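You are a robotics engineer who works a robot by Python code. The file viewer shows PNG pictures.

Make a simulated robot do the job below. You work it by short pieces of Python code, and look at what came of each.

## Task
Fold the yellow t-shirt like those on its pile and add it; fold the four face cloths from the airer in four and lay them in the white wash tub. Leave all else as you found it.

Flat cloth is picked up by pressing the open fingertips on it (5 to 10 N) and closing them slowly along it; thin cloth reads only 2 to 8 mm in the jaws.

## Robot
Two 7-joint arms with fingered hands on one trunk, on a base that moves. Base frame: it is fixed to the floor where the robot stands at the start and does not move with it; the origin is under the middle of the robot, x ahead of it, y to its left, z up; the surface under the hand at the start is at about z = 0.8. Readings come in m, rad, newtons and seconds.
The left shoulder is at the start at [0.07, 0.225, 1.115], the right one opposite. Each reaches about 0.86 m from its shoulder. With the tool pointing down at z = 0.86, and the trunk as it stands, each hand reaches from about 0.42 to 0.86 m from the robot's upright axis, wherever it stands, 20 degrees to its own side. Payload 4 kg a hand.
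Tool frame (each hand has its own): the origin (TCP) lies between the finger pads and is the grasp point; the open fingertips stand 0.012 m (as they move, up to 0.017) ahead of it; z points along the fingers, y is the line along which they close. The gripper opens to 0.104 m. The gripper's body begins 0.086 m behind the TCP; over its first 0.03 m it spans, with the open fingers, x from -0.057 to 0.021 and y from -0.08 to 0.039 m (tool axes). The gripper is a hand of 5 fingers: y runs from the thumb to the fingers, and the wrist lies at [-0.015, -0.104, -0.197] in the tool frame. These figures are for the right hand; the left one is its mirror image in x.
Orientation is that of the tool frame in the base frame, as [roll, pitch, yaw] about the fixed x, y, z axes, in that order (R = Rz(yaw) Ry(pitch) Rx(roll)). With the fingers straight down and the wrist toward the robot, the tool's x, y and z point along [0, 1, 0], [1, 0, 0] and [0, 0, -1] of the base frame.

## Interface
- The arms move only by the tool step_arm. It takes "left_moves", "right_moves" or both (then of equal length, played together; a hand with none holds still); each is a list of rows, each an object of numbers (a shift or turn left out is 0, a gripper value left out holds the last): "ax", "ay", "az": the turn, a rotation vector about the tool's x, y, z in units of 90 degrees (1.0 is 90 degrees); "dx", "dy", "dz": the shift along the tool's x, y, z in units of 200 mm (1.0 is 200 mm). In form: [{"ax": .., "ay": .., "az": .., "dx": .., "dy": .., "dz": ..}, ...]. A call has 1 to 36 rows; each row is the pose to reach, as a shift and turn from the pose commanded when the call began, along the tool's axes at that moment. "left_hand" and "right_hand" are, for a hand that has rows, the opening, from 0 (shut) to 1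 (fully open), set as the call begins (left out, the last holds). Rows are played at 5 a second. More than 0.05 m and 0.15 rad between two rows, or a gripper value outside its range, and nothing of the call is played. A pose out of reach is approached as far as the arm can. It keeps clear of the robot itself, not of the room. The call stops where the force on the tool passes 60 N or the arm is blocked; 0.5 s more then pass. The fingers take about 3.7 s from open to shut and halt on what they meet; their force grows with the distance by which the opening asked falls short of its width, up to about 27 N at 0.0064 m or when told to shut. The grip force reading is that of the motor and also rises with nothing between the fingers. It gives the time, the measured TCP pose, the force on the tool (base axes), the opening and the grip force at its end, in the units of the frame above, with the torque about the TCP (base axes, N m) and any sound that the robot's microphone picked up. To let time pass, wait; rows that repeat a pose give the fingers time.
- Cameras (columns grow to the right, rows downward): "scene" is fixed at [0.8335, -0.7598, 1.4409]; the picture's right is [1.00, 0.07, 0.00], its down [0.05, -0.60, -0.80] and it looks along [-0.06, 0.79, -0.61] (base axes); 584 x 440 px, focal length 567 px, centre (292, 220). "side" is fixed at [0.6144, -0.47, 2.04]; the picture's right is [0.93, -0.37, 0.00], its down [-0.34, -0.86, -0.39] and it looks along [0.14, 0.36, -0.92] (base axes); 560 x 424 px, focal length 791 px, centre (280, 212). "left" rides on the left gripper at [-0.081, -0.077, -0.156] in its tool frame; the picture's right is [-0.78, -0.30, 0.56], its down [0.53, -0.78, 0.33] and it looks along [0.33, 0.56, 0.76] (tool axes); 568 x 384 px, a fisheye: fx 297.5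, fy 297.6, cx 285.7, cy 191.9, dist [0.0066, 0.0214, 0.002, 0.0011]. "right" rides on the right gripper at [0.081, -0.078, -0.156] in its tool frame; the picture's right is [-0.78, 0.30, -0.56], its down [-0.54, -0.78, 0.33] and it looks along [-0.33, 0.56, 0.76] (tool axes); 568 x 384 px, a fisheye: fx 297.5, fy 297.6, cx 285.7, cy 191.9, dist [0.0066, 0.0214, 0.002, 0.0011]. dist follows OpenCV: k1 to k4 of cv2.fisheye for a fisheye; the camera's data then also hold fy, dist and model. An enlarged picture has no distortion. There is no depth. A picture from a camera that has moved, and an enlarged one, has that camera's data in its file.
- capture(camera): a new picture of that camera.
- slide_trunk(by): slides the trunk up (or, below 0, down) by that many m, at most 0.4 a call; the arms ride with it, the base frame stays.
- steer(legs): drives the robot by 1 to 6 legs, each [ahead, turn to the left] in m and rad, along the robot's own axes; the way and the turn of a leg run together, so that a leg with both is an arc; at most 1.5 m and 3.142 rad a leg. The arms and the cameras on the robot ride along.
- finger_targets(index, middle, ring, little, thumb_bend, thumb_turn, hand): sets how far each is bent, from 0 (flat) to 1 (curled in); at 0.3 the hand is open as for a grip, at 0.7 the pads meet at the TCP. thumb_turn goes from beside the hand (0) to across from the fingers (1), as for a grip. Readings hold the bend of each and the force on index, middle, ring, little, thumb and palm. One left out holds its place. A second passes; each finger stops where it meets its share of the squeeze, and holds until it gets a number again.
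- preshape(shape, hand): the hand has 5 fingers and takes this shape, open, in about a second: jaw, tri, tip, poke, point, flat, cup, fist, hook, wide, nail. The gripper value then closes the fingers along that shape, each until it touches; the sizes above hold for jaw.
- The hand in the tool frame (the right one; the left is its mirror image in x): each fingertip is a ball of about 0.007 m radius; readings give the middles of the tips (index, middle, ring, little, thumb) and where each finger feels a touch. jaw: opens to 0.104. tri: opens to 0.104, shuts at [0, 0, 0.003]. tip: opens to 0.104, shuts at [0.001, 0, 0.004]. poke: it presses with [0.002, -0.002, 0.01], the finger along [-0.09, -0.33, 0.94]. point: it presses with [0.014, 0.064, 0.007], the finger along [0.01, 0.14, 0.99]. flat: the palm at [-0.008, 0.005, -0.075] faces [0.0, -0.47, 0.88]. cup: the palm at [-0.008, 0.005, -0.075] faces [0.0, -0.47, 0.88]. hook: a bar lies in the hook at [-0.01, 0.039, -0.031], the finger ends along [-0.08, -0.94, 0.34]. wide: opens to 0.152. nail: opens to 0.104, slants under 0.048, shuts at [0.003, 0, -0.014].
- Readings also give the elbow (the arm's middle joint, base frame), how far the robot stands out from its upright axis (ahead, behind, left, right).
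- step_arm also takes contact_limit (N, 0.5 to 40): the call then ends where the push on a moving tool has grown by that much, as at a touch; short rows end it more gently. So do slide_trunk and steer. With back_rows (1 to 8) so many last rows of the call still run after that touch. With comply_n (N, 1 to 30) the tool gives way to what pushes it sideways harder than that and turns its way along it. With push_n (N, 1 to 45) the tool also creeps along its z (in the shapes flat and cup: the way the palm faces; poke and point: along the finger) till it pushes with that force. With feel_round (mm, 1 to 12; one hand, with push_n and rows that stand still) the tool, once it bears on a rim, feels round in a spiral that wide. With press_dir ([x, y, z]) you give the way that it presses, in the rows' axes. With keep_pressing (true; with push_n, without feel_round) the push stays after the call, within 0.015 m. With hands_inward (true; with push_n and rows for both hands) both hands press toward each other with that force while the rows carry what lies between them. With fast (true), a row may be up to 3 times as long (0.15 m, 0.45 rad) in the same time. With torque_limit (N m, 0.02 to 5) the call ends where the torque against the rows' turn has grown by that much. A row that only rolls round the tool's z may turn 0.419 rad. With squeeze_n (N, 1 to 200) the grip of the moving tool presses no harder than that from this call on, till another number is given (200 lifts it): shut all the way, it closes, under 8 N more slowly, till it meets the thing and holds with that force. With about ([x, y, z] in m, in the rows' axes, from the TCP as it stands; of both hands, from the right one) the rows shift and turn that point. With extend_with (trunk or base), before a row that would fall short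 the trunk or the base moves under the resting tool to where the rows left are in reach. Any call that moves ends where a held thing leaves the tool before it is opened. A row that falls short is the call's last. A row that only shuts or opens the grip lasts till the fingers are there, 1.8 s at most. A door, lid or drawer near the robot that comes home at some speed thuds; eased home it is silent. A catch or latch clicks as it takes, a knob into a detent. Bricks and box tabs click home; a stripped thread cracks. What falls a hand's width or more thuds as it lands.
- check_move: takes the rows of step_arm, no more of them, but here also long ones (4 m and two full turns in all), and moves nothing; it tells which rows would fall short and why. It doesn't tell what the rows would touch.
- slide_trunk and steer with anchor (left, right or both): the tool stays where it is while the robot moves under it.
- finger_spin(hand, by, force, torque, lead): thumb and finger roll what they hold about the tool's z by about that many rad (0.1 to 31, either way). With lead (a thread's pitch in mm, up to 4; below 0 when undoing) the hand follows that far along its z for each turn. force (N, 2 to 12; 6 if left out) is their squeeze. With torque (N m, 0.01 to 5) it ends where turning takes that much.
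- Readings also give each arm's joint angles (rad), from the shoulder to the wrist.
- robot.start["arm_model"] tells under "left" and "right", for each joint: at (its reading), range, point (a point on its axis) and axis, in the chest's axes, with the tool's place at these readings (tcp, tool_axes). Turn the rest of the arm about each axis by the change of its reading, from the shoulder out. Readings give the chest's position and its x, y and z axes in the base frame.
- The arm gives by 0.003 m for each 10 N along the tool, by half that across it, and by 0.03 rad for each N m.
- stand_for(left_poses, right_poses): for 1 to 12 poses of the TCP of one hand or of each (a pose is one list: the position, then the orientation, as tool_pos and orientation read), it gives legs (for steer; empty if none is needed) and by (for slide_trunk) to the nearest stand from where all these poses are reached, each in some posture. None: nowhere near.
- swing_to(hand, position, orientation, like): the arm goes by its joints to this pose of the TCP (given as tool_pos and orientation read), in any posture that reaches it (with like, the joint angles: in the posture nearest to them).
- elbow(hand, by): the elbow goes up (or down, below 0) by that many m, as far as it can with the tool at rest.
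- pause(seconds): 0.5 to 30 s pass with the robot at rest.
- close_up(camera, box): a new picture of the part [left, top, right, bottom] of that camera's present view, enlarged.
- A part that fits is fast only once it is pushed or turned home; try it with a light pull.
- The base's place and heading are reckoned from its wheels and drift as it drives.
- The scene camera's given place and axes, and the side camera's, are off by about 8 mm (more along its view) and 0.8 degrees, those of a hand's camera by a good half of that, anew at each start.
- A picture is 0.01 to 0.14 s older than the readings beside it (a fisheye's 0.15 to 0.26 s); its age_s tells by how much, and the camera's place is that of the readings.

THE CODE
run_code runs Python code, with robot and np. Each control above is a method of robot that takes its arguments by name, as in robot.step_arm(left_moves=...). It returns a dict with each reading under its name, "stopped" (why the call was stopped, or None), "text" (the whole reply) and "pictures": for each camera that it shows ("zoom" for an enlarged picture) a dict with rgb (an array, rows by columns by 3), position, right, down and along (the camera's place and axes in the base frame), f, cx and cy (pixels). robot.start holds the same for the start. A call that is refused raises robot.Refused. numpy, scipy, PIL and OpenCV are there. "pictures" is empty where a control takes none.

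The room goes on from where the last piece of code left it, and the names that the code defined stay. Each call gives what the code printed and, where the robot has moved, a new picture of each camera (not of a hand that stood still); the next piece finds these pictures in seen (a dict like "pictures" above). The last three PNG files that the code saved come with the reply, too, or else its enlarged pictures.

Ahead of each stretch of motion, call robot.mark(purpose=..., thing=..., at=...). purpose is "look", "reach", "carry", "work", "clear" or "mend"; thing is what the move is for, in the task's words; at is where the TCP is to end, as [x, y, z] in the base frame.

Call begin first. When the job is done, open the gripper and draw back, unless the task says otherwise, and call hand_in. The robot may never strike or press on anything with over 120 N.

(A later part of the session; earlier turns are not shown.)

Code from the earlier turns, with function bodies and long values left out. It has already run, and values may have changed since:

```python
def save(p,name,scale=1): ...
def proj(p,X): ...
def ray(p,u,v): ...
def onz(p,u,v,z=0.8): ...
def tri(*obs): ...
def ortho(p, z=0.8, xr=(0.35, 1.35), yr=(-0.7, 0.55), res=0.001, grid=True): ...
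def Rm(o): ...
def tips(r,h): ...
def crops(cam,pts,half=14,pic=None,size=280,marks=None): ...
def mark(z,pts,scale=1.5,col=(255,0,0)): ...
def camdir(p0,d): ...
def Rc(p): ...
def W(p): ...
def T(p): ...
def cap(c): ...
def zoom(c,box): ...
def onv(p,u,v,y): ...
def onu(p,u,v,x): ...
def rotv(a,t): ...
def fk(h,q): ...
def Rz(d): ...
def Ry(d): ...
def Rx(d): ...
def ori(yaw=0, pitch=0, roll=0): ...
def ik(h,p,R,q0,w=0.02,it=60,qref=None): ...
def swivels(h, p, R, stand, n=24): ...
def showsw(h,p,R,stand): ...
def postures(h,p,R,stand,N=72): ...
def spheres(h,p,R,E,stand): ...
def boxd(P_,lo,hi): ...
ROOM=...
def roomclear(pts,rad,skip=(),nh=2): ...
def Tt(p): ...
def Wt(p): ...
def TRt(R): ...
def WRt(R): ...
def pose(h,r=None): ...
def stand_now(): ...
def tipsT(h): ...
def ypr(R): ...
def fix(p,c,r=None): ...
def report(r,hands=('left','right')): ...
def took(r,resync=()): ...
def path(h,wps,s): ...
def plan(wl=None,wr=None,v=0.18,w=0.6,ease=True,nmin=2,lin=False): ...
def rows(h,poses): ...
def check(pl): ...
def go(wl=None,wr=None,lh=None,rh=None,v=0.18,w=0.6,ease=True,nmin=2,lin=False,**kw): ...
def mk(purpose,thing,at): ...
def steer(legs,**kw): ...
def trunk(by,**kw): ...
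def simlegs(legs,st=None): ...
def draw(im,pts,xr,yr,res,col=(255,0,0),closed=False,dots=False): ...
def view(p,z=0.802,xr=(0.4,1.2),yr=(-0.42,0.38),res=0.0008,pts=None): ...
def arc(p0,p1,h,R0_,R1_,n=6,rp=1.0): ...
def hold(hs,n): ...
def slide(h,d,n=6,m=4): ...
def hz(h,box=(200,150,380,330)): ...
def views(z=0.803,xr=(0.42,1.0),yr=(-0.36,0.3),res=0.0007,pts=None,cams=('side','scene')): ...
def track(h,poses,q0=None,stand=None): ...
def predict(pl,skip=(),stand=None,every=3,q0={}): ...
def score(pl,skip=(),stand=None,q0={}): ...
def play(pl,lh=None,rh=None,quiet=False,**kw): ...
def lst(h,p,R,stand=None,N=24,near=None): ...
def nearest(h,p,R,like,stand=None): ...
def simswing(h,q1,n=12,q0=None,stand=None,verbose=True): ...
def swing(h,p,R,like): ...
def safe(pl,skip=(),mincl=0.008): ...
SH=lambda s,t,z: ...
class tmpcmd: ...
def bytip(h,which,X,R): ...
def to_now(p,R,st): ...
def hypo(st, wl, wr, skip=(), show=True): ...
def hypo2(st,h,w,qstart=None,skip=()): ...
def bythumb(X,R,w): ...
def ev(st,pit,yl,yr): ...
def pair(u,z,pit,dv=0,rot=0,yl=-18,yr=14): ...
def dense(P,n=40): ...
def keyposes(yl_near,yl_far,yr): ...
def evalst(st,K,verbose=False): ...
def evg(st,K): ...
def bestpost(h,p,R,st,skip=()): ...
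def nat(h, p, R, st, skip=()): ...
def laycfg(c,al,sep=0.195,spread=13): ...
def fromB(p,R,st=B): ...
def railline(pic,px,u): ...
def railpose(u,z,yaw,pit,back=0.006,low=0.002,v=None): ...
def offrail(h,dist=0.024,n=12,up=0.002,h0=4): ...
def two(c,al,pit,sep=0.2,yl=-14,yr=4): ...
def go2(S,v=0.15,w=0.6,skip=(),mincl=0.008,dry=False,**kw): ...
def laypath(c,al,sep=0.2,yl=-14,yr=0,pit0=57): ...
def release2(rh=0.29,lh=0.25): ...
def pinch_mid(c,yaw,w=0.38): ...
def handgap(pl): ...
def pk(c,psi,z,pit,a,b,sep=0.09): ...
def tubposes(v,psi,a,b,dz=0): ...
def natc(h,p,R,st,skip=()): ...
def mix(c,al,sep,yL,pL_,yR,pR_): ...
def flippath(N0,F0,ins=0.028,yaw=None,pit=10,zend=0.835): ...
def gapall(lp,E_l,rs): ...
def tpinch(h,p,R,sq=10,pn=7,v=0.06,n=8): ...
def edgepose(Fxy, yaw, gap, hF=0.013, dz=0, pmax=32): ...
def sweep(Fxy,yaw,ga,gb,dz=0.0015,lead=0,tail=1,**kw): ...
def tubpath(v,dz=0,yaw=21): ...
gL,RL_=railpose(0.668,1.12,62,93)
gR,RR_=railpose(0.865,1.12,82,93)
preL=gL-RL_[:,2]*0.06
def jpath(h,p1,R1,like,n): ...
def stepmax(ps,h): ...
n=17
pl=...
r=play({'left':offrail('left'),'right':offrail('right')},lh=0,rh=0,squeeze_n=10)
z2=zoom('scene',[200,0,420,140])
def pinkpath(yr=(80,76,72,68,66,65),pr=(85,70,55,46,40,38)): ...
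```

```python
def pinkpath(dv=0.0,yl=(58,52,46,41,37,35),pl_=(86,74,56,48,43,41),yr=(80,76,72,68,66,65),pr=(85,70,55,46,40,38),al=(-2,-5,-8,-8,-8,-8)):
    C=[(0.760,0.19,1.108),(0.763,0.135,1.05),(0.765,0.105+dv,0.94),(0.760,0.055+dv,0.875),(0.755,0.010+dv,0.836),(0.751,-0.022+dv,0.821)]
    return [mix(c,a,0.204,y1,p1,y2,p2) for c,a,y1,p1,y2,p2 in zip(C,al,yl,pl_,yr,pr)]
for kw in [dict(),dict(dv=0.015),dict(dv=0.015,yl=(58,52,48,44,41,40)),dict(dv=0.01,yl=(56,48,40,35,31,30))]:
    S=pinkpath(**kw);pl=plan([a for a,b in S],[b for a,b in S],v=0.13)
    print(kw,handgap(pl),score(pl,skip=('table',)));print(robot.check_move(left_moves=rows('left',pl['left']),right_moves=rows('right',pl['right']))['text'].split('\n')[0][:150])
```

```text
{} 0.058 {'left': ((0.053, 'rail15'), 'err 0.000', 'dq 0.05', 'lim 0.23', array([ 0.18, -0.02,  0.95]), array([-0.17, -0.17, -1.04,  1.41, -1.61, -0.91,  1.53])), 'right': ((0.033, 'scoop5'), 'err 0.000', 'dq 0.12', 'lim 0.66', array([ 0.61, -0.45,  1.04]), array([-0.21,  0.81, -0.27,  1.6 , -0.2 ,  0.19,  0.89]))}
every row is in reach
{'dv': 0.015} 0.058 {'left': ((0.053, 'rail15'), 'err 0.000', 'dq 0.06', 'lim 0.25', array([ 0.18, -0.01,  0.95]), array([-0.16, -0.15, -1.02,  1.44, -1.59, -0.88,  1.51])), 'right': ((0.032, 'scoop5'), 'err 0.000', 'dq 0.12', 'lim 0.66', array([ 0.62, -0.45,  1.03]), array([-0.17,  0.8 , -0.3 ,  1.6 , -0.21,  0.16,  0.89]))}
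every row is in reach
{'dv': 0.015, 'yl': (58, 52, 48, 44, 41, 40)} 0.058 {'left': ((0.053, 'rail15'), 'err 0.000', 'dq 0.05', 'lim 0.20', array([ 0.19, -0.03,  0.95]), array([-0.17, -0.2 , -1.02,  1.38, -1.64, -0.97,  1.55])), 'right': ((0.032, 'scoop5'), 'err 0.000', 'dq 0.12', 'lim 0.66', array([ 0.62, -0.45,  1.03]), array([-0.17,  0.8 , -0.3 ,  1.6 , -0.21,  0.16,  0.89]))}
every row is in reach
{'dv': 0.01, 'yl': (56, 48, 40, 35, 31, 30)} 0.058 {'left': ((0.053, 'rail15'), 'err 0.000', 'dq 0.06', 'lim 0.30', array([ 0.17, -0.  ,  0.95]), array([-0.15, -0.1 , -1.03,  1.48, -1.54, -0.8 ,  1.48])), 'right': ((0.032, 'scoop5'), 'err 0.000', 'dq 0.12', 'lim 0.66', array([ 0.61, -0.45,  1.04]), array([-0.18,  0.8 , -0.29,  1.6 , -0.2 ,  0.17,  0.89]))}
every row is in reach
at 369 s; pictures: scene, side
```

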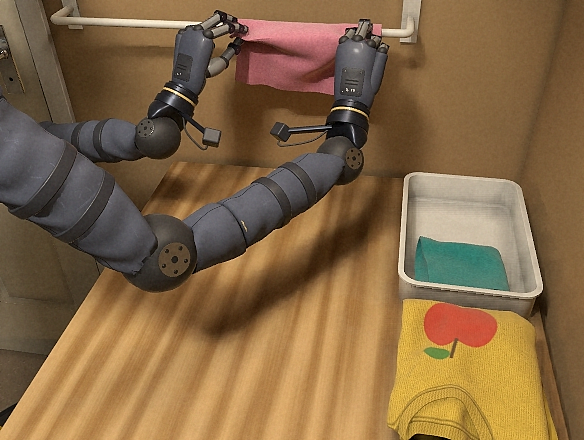

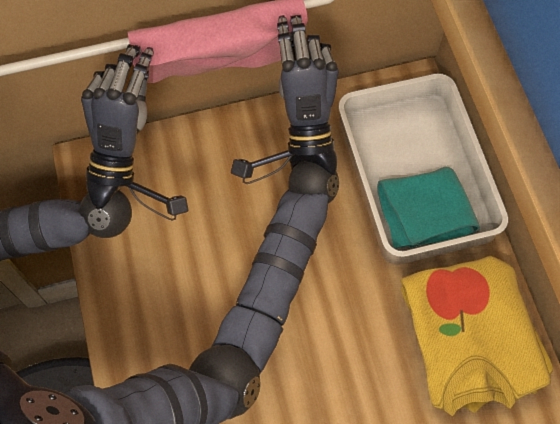

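```python
S=pinkpath(dv=0.012,yl=(58,53,48,44,41,39))
mk('work','pink face cloth',S[-1][1][0])
r=go2(S,v=0.12,skip=('table',))
z=zoom('side',[150,160,390,360]);save(z['rgb'],'a.png',2)
z2=zoom('scene',[160,160,400,340]);save(z2['rgb'],'b.png',2)
```

```text
rows 21 camgap 0.110 sep 0.204..0.207
{'left': ((0.052, 'rail15'), 'err 0.000', 'dq 0.05', 'lim 0.20', array([ 0.19, -0.03,  0.95]), array([-0.17, -0.2 , -1.02,  1.39, -1.63, -0.96,  1.55])), 'right': ((0.032, 'scoop5'), 'err 0.000', 'dq 0.11', 'lim 0.66', array([ 0.61, -0.45,  1.04]), array([-0.17,  0.8 , -0.3 ,  1.6 , -0.21,  0.16,  0.89]))}
t 373.3 stopped: None stand [ 0.265 -0.148 43.457  1.27 ]
  left [0.6503 0.0035 0.8212] ypr [39.  41.  -0.2] F [1.1 0.7 1.1] w 0.0063 gf 9.8 ff [0.1, 0.0, 0.0, 0.1, 0.0, 0.0] elbow [0.243 0.081 0.951] q [ 0.22 -0.07 -1.49  1.38 -1.16 -1.38  1.63]
  right [ 0.851  -0.0241  0.8213] ypr [64.7 38.4 -0.1] F [-0.5  0.  -1.1] w 0.0034 gf 10.0 ff [0.1, 0.0, 0.0, 0.0, 0.0, 0.1] elbow [ 0.611 -0.447  1.034] q [-0.18  0.79 -0.29  1.6  -0.18  0.16  0.86]
  extra {"left joints allow a turn about the tool's z of": [2.793, 0.0], "right joints allow a turn about the tool's z of": [1.571, -4.363]}
at 373 s; pictures: scene, right, left, side, a.png, b.png
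```

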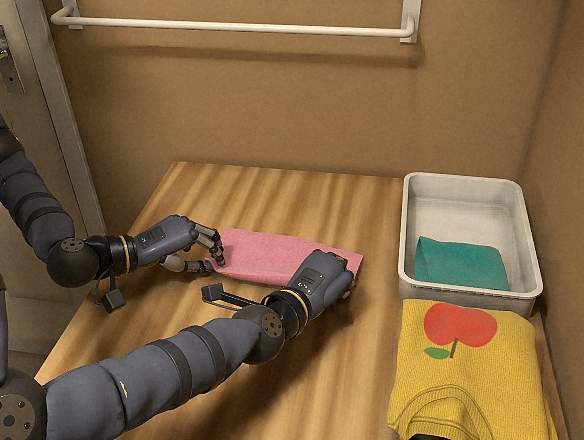

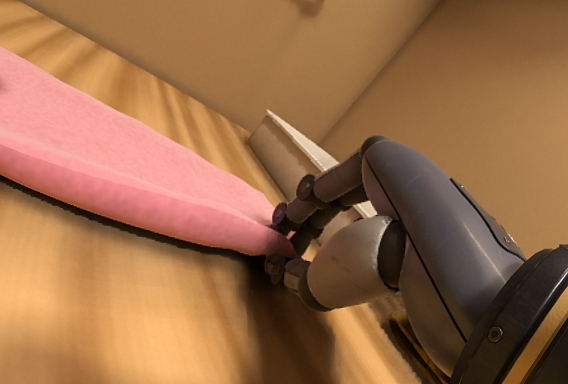

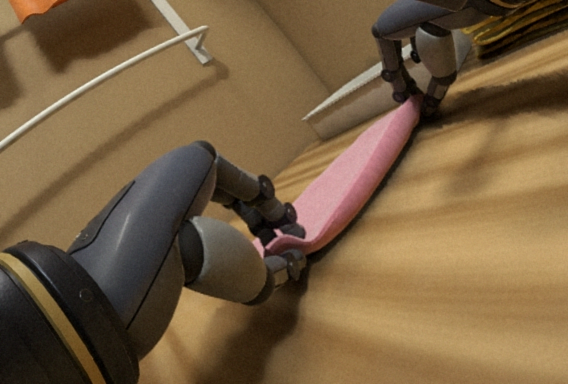

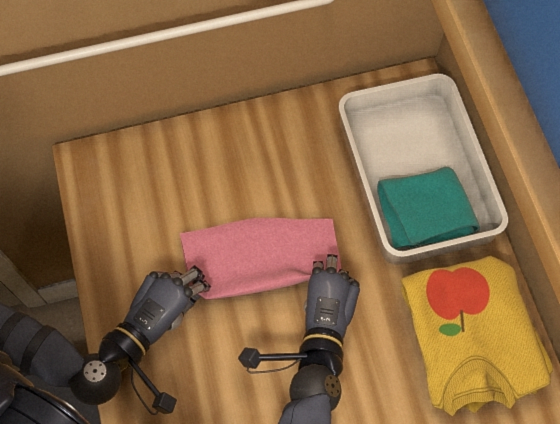

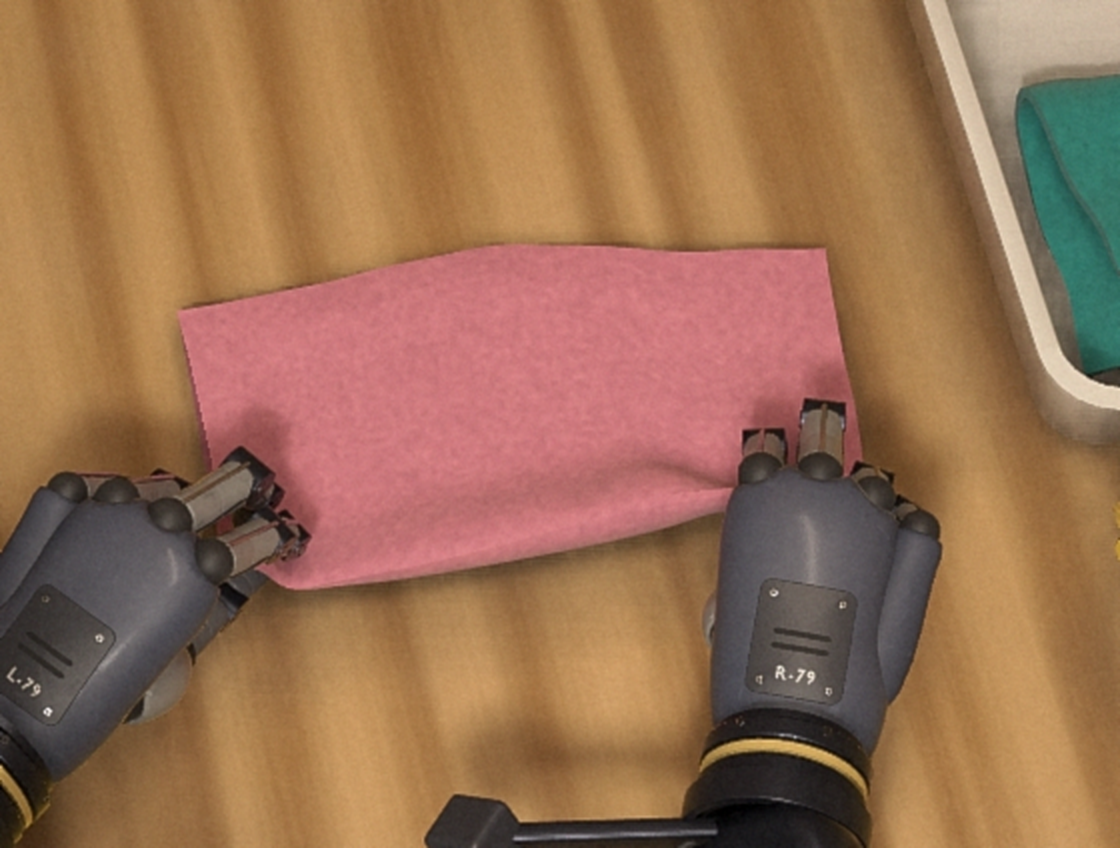

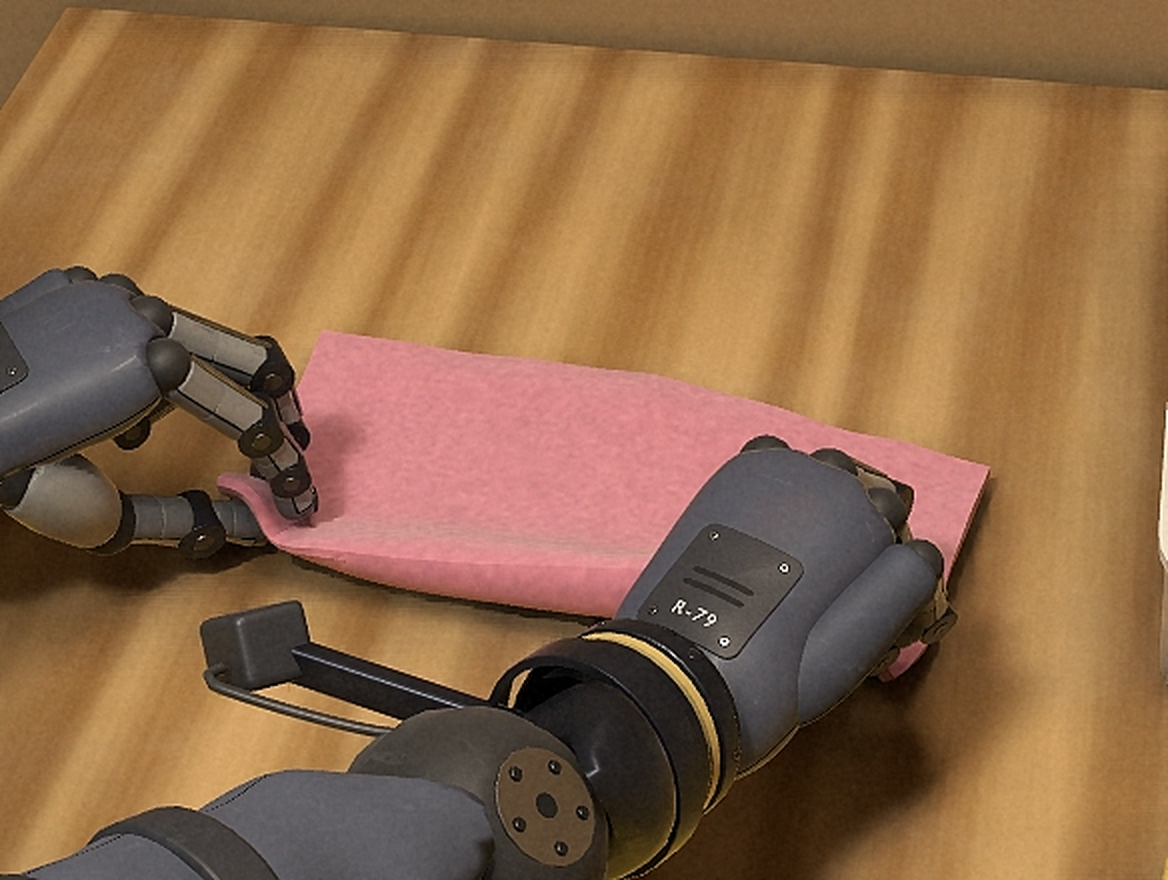

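```python
mk('clear','pink face cloth',(0.845,-0.045,0.865))
release2(rh=0.28,lh=0.25)
pL,RL_=pose('left');pR,RR_=pose('right')
S=[((pL+np.array([-0.016,-0.010,0.008]),ori(37,41)),(pR+np.array([-0.006,-0.018,0.008]),ori(62,35))),((pL+np.array([-0.034,-0.004,0.045]),ori(35,42)),(pR+np.array([-0.002,-0.02,0.05]),ori(52,24)))]
r=go2(S,v=0.10,skip=('table',))
zl=zoom('left',[260,90,490,310]);save(zl['rgb'],'a.png',2)
z=zoom('side',[150,160,390,360]);save(z['rgb'],'b.png',2)
```

```text
rows 4 camgap 0.142 sep 0.206..0.234
{'left': ((0.11, 'handle4'), 'err 0.000', 'dq 0.10', 'lim 0.35', array([0.22, 0.11, 0.95]), array([ 0.21,  0.05, -1.52,  1.67, -1.15, -1.4 ,  1.47])), 'right': ((0.037, 'scoop5'), 'err 0.000', 'dq 0.26', 'lim 0.56', array([ 0.66, -0.47,  1.09]), array([-0.13,  1.04, -0.39,  1.96,  0.02, -0.46,  0.98]))}
t 375.8 stopped: None stand [ 0.265 -0.148 43.457  1.27 ]
  left [0.6218 0.0018 0.8712] ypr [34.9 42.1 -0.2] F [-0.1  1.5  0.9] w 0.026 gf 0.0 ff [0.0, 0.0, 0.1, 0.2, 0.0, 0.0] elbow [0.216 0.109 0.947] q [ 0.22  0.04 -1.52  1.67 -1.15 -1.4   1.47]
  right [ 0.8522 -0.0375  0.8775] ypr [51.9 24.1  0.3] F [-0.1 -0.8 -1.1] w 0.0309 gf 0.1 ff [0.0, 0.0, 0.0, 0.1, 0.0, 0.1] elbow [ 0.661 -0.47   1.095] q [-0.13  1.04 -0.39  1.96  0.02 -0.46  1.  ]
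  extra {"left joints allow a turn about the tool's z of": [2.967, -0.349], "right joints allow a turn about the tool's z of": [2.443, -0.524]}
at 376 s; pictures: scene, right, left, side, a.png, b.png
```

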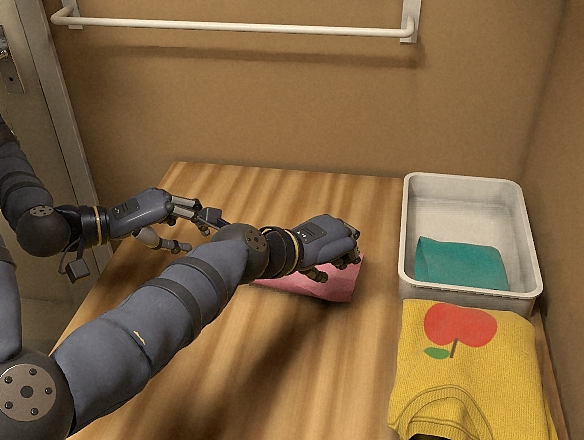

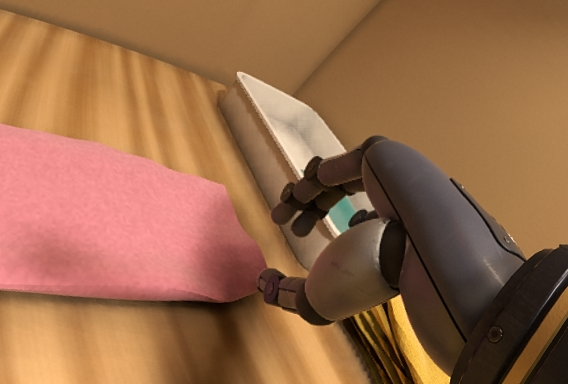

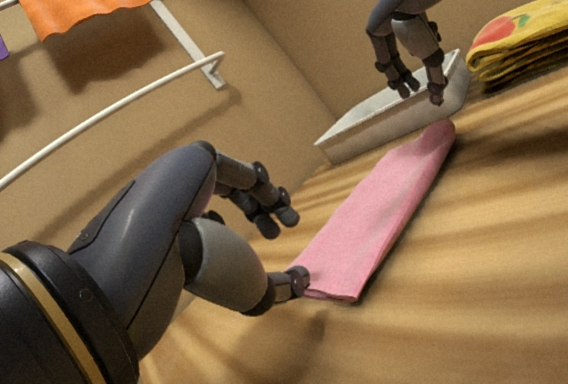

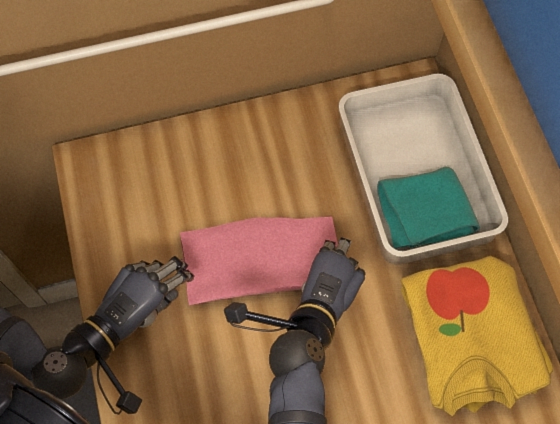

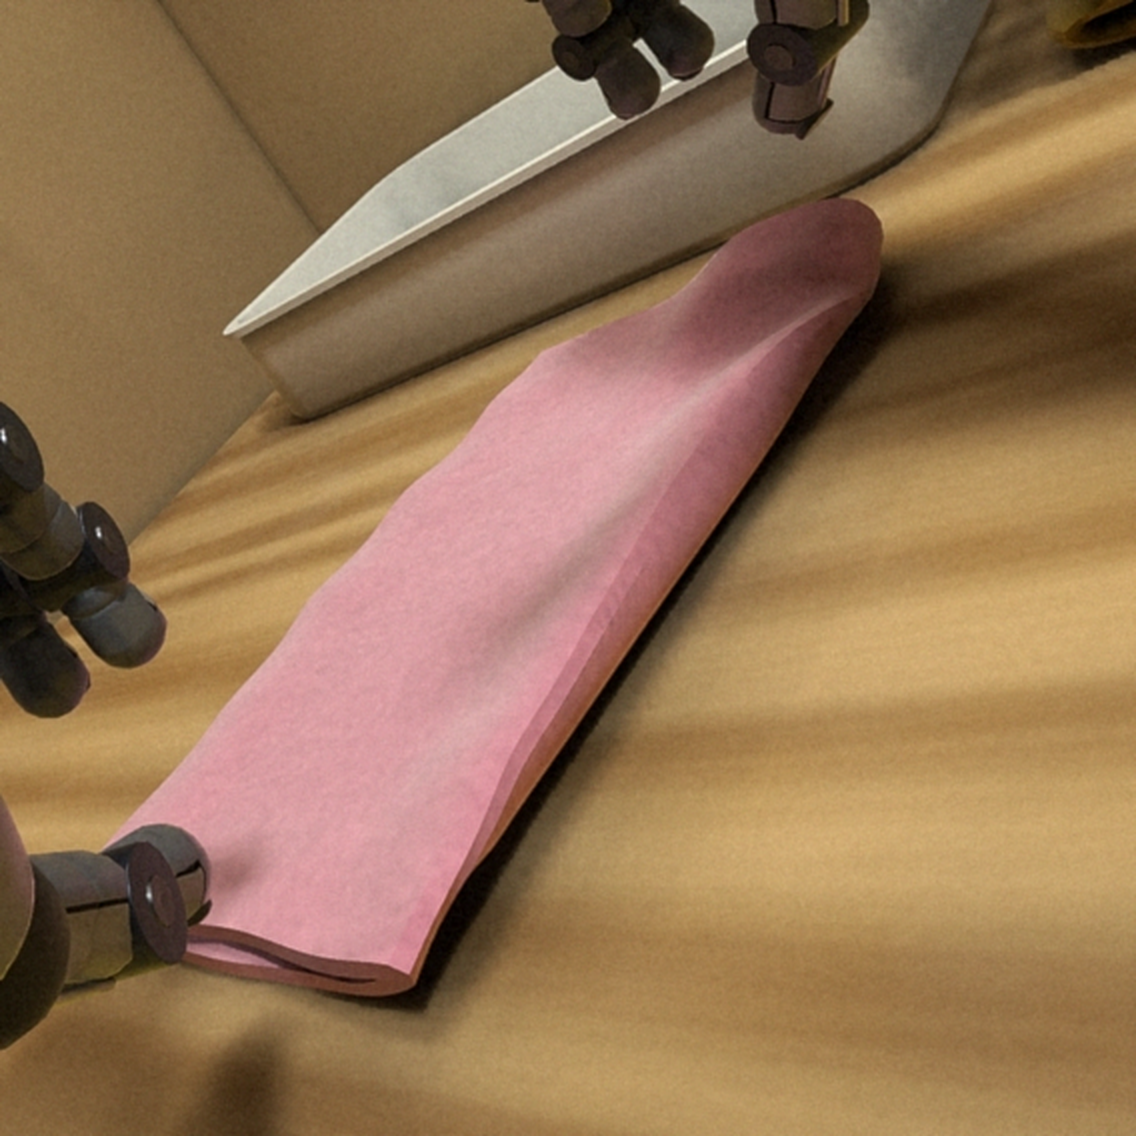

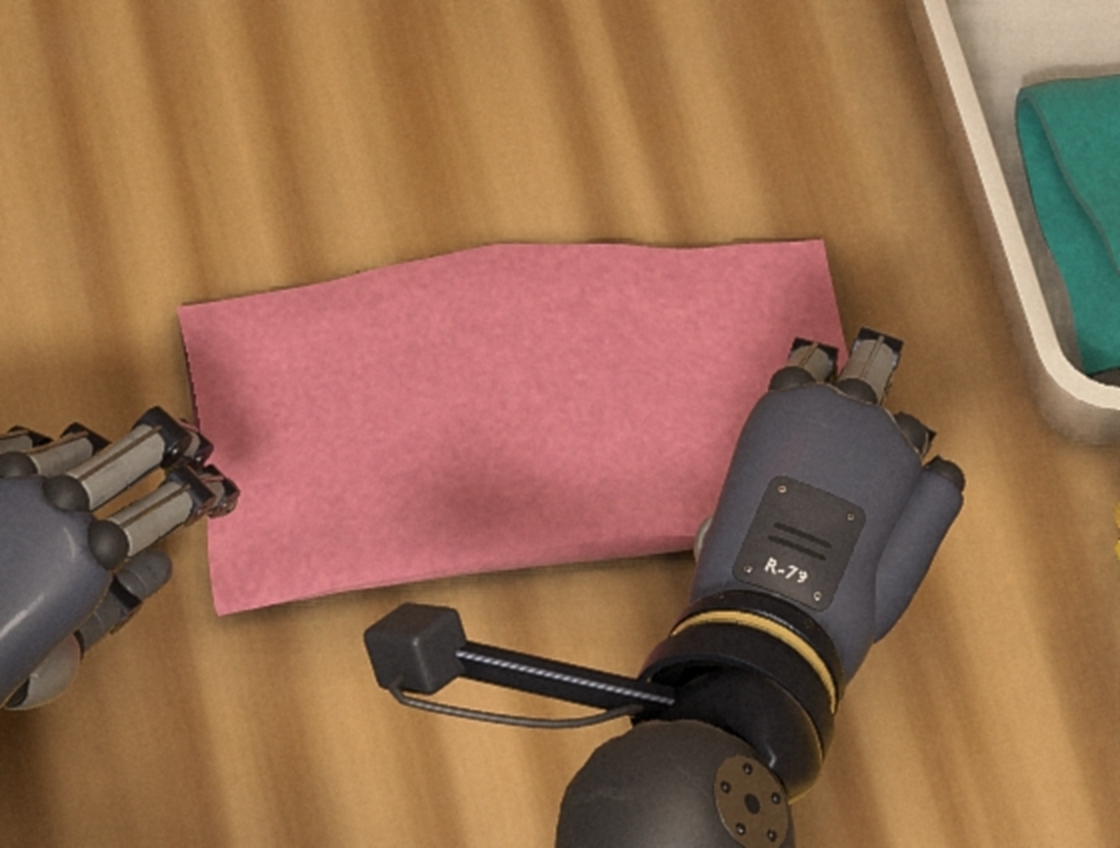

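```python
NL,NR,FL=onz(z,179/2,307/2,0.809),onz(z,219/2,613/2,0.807),onz(z,823/2,240/2,0.809);print(NL,NR,FL)
N0=(NL+NR)/2*[1,1,0];d=(FL-NL)*[1,1,0];d/=np.linalg.norm(d);psi=np.degrees(np.arctan2(d[1],d[0]));nl=np.array([-d[1],d[0],0]);print(N0,psi,np.linalg.norm(FL-NL))
Fp=FL*[1,1,0]-nl*0.052
def fingerpose(Txy,yaw,gap,hT=0.0065,dz=0,pmin=-14):
    # thumb tip over Txy on the cloth, fingertips on the table beyond the edge
    pit=max(pmin,-np.degrees(np.arcsin(min(1,(hT-0.0015)/gap))));R=ori(yaw,pit)
    tip=np.array([Txy[0],Txy[1],0.7994+0.0085+hT+dz])
    return tip-R@np.array([0,-gap/2,0.003]),R
g0=0.050;Txy=Fp-d*0.036
LPARK=(np.array([0.505,0.25,0.885]),ori(32,50));LQ=[-0.39,0.3,-0.42,2.0,-1.48,-0.31,1.63]
tp,tR=fingerpose(Txy,psi+2,g0,dz=0.03);print(tp,ypr(tR))
n=13
pl={'left':jpath('left',*LPARK,LQ,n),'right':jpath('right',tp,tR,[0.33,0.25,-0.22,1.6,-0.22,-1.58,0.98],n)}
print(stepmax(pl['right'],'right'),stepmax(pl['left'],'left'),handgap(pl));predict(pl,every=2,skip=('table',));check(pl)
```

```text
[0.63723294 0.1143709  0.809     ] [ 0.62518685 -0.01064462  0.807     ] [0.88950671 0.07605673 0.809     ]
[0.6312099  0.05186314 0.        ] -8.635822788739883 0.2551666695046572
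[0.8711129  0.02714265 0.84488496] [-6.6 -5.7  0. ]
(np.float64(0.021), 0.119) (np.float64(0.032), 0.053) 0.098
left 1 [0.626 0.015 0.874] elbow [0.21 0.12 0.95] q [ 0.23  0.07 -1.5   1.7  -1.12 -1.38  1.51] err 0.0 0.0 (0.103, 'handle4')
left 3 [0.626 0.058 0.879] elbow [0.2  0.15 0.95] q [ 0.26  0.17 -1.45  1.76 -1.09 -1.32  1.61] err 0.0 0.0 (0.074, 'handle5')
left 5 [0.613 0.11  0.881] elbow [0.17 0.19 0.96] q [ 0.29  0.3  -1.41  1.82 -1.09 -1.26  1.7 ] err 0.0 0.0 (0.037, 'handle5')
left 7 [0.586 0.164 0.883] elbow [0.14 0.22 0.98] q [ 0.31  0.47 -1.39  1.88 -1.12 -1.21  1.79] err 0.0 0.0 (-0.005, 'handle5')
left 9 [0.547 0.213 0.883] elbow [0.1  0.26 1.01] q [ 0.31  0.65 -1.39  1.95 -1.16 -1.15  1.86] err 0.0 0.0 (-0.048, 'handle5')
left 11 [0.51  0.246 0.885] elbow [0.06 0.28 1.04] q [ 0.32  0.81 -1.4   2.   -1.21 -1.1   1.9 ] err 0.0 0.0 (-0.055, 'handle5')
left 12 [0.505 0.25  0.885] elbow [0.06 0.28 1.05] q [ 0.32  0.84 -1.4   2.   -1.21 -1.09  1.9 ] err 0.0 0.0 (-0.055, 'handle5')
right 1 [ 0.871 -0.036  0.875] elbow [ 0.66 -0.46  1.08] q [-0.09  0.98 -0.38  1.93  0.   -0.55  1.  ] err 0.0 0.0 (0.071, 'scoop5')
right 3 [ 0.907 -0.033  0.869] elbow [ 0.65 -0.42  1.04] q [ 0.01  0.84 -0.37  1.86 -0.04 -0.77  1.03] err 0.0 0.0 (0.049, 'pile15')
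right 5 [ 0.924 -0.029  0.861] elbow [ 0.65 -0.38  1.02] q [ 0.11  0.72 -0.36  1.79 -0.07 -0.99  1.06] err 0.0 0.0 (0.035, 'pile15')
right 7 [ 0.923 -0.018  0.851] elbow [ 0.65 -0.34  1.  ] q [ 0.21  0.6  -0.37  1.72 -0.07 -1.21  1.1 ] err 0.0 0.0 (0.03, 'pile15')
right 9 [0.903 0.002 0.845] elbow [ 0.65 -0.29  0.99] q [ 0.31  0.48 -0.38  1.65 -0.06 -1.43  1.13] err 0.0 0.0 (0.037, 'tub15')
right 11 [0.875 0.024 0.844] elbow [ 0.65 -0.25  0.99] q [ 0.39  0.38 -0.38  1.59 -0.04 -1.6   1.16] err 0.0 0.0 (0.047, 'tub15')
right 12 [0.871 0.027 0.845] elbow [ 0.65 -0.25  0.99] q [ 0.4   0.37 -0.38  1.59 -0.03 -1.63  1.16] err 0.0 0.0 (0.049, 'tub15')
13 rows: every row is in reach
left fingertips at the last pose, as now bent (base frame): [[0.548, 0.192, 0.898], [0.54, 0.208, 0.898], [0.477, 0.195, 0.915], [0.466, 0.204, 0.919], [0.519, 0.188, 0.867]]
right fingertips at the last pose, as now bent (base frame): [[0.892, -0.066, 0.839], [0.888, -0.083, 0.839], [0.862, -0.094, 0.901], [0.859, -0.104, 0.907], [0.848, -0.065, 0.844]]
at 376 s; pictures: scene, side
```

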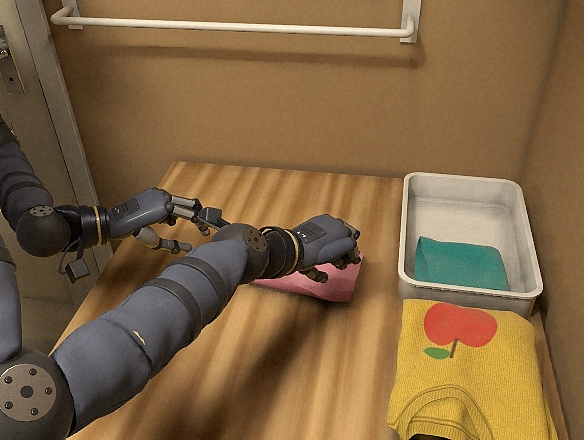

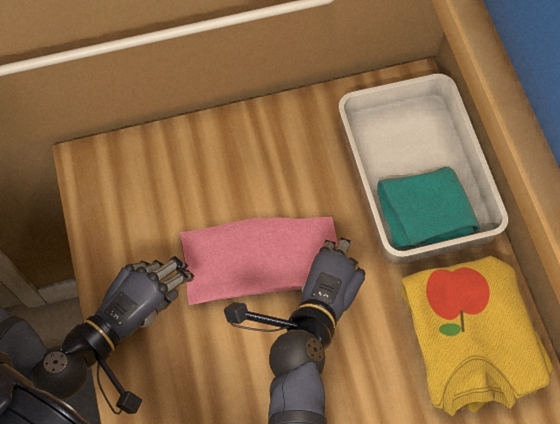

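```python
q1,_=nearest('left',*LPARK,np.array(LQ));print(q1.round(2),simswing('left',q1,8,verbose=False))
mk('clear','pink face cloth',LPARK[0])
r=swing('left',*LPARK,q1)
mk('reach','pink face cloth',fingerpose(Txy,psi+2,g0)[0])
pl=plan(None,[(np.array([0.866,0.0,0.876]),ori(22,8)),(tp,tR)],v=0.15,w=0.8)
r=play(safe(pl),rh=(g0-0.0155)/0.104)
cr=cap('right');print(tipsT('right').round(3))
im=view(cr,0.809,(0.76,0.96),(-0.07,0.13),0.00025,pts=tipsT('right')[[0,1,4]]);save(im,'a.png',1)
zl=zoom('left',[420,120,568,260]);save(zl['rgb'],'b.png',2)
```

```text
[-0.4   0.33 -0.4   2.   -1.49 -0.29  1.63] (0.053, 'wall17')
t 378.3 stopped: None stand [ 0.265 -0.149 43.457  1.27 ]
  left [0.5049 0.2505 0.8845] ypr [32.  50.  -0.2] F [0.3 1.6 0.4] w 0.026 gf 0.0 ff [0.0, 0.0, 0.0, 0.0, 0.0, 0.0] elbow [0.017 0.058 0.973] q [-0.4   0.32 -0.38  2.   -1.51 -0.27  1.65]
{'right': ((0.049, 'tub15'), 'err 0.000', 'dq 0.19', 'lim 0.38', array([ 0.66, -0.26,  1.  ]), array([ 0.43,  0.43, -0.47,  1.58,  0.05, -1.62,  1.24]))}
t 380.7 stopped: None stand [ 0.265 -0.148 43.457  1.27 ]
  right [0.8712 0.0272 0.8442] ypr [-6.7 -5.8 -0.3] F [-0.4  0.9  0.7] w 0.0352 gf 0.1 ff [0.0, 0.0, 0.1, 0.1, 0.1, 0.0] elbow [ 0.663 -0.257  1.001] q [ 0.43  0.42 -0.46  1.58  0.04 -1.63  1.23]
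  extra {"right joints allow a turn about the tool's z of": [1.92, -2.967]}
[[ 0.897  0.033  0.838]
 [ 0.894  0.015  0.837]
 [ 0.867  0.003  0.901]
 [ 0.866 -0.008  0.907]
 [ 0.846  0.03   0.844]]
at 381 s; pictures: scene, right, left, side, a.png, b.png
```

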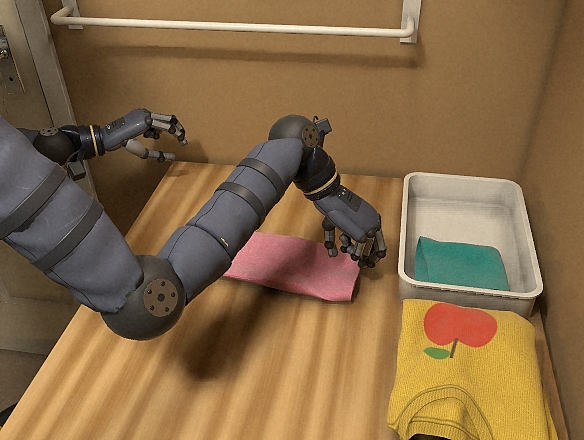

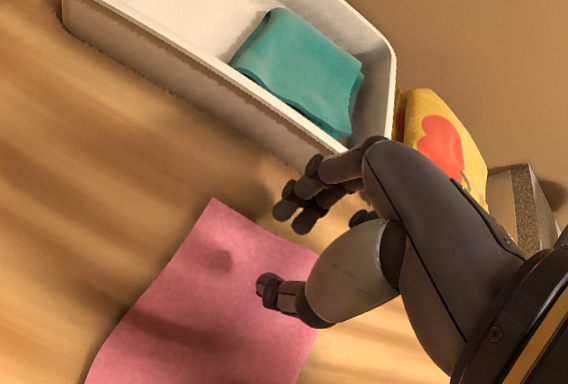

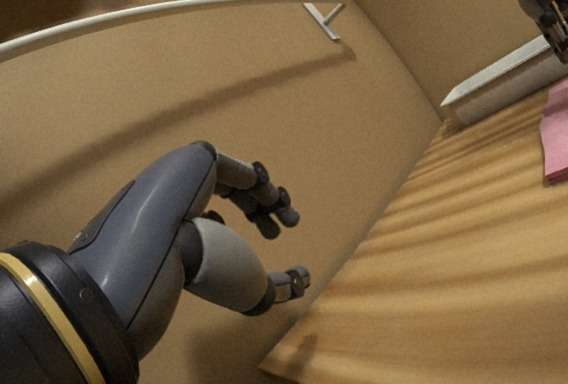

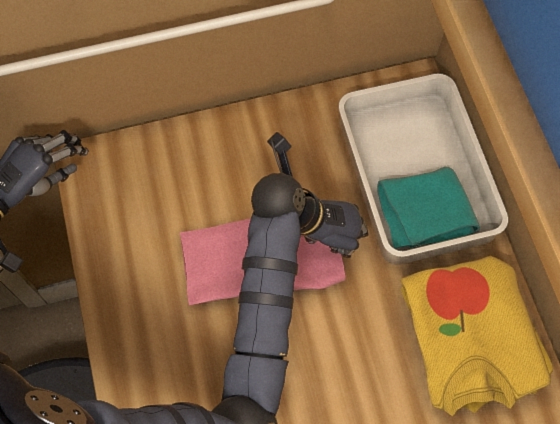

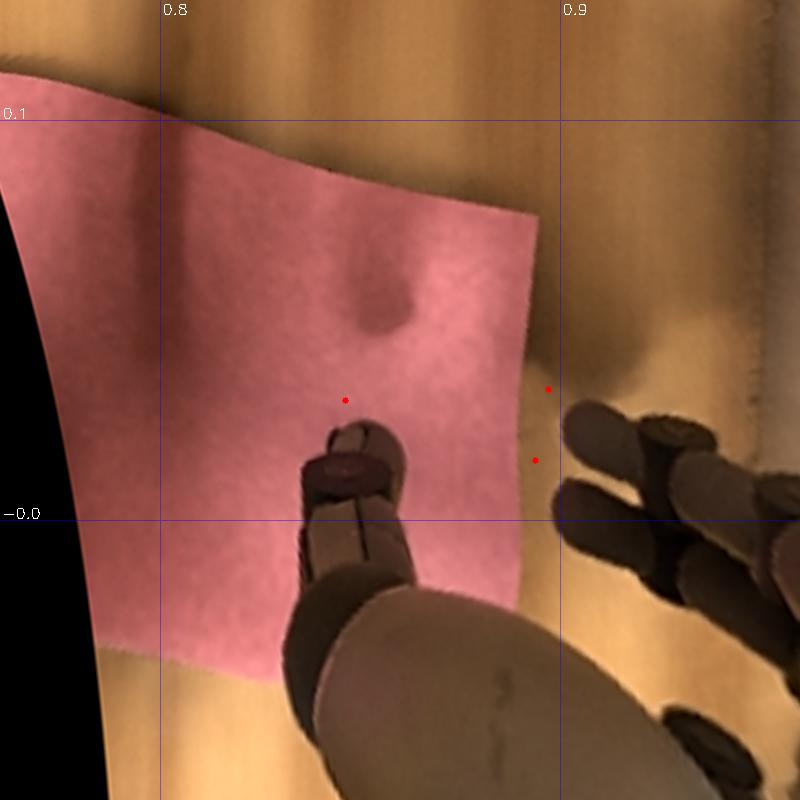

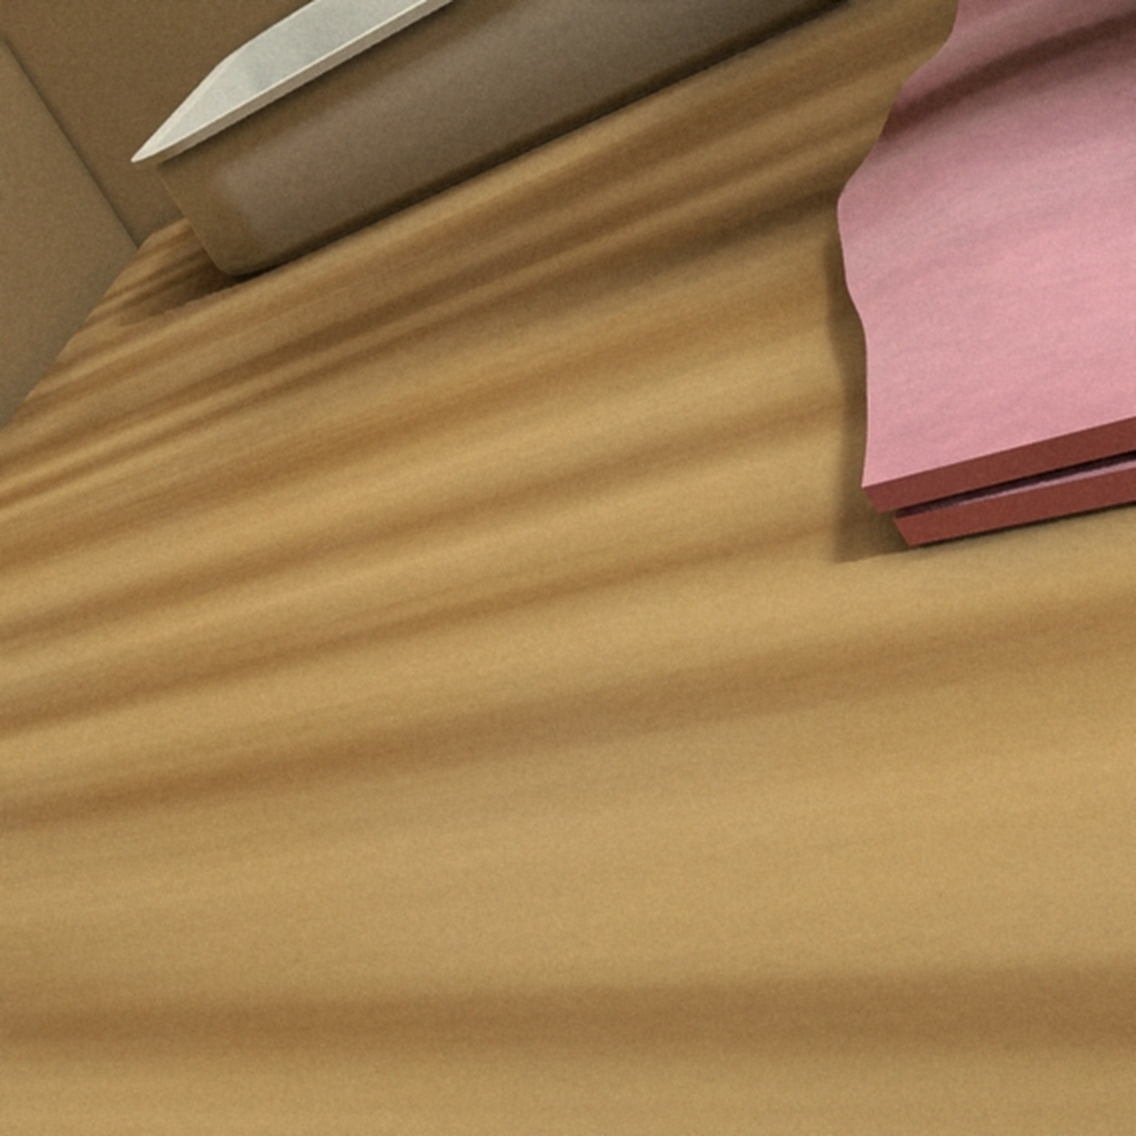

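```python
DOWN=lambda h:[float(x) for x in pose(h)[1].T@np.array([0,0,-1.])]
def endpinch(Txy,yaw,g0=0.050):
    go(None,[fingerpose(Txy,yaw,g0,dz=0.005)],v=0.07,quiet=True,nmin=3)
    r=play(hold(['right'],5),push_n=7,quiet=True);p=pose('right')[0];dz=p[2]-fingerpose(Txy,yaw,g0)[0][2]-0.002
    print('pressed',p.round(4),round(dz,4),r['right_wrist_force'],r['right_finger forces'])
    gs=list(np.linspace(g0,0.020,6)[1:])+[0.020]*4
    ps=[fingerpose(np.array(Txy)+Rz(yaw)[:,0]*(g0-g)*0.15,yaw,g,dz=dz,pmin=-9) for g in gs]
    return play({'right':ps},rh=0,push_n=7,squeeze_n=10,press_dir=DOWN('right'))
Txy=np.array([0.850,0.029,0])
r=endpinch(Txy,psi+3);print(tipsT('right').round(4))
mk('work','pink face cloth',(0.675,0.05,0.843))
p=pose('right')[0]
r=go(None,[(p-d*0.018+[0,0,0.045],ori(psi+3,-4))],v=0.08)
z2=zoom('scene',[190,170,410,340]);save(z2['rgb'],'b.png',2)
zr=zoom('right',[130,130,384,384]);save(zr['rgb'],'a.png',2)
```

```text
pressed [0.8751 0.0263 0.8138] -0.0031 [0.7, 0.7, 7.7] [2.5, 0.0, 0.0, 0.0, 0.0, 0.0]
t 385.6 stopped: None stand [ 0.264 -0.149 43.462  1.27 ]
  right [0.8647 0.0286 0.8139] ypr [-5.8 -8.7  0. ] F [0.7 1.7 8.2] w 0.0 gf 9.6 ff [0.0, 0.0, 0.0, 0.0, 0.0, 0.0] elbow [ 0.655 -0.256  0.996] q [ 0.41  0.4  -0.45  1.51  0.06 -1.56  1.22]
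  extra {'left_mean force': [0.34, 1.9, 0.76], 'right_mean force': [1.33, 0.31, 6.33], "right joints allow a turn about the tool's z of": [1.571, -2.618]}
[[ 0.8668  0.0373  0.8098]
 [ 0.867   0.0197  0.8094]
 [ 0.8644  0.0044  0.8738]
 [ 0.8632 -0.0063  0.8813]
 [ 0.851   0.0317  0.8121]]
t 386.8 stopped: None stand [ 0.265 -0.149 43.457  1.27 ]
  right [0.8454 0.0303 0.8598] ypr [-6.  -4.2 -0.1] F [ 0.5  0.8 -1.3] w 0.0 gf 9.8 ff [0.1, 0.1, 0.1, 0.0, 0.0, 0.1] elbow [ 0.654 -0.26   0.994] q [ 0.4   0.41 -0.48  1.69 -0.01 -1.7   1.25]
  extra {"right joints allow a turn about the tool's z of": [2.443, -4.014]}
at 387 s; pictures: scene, right, side, b.png, a.png
```

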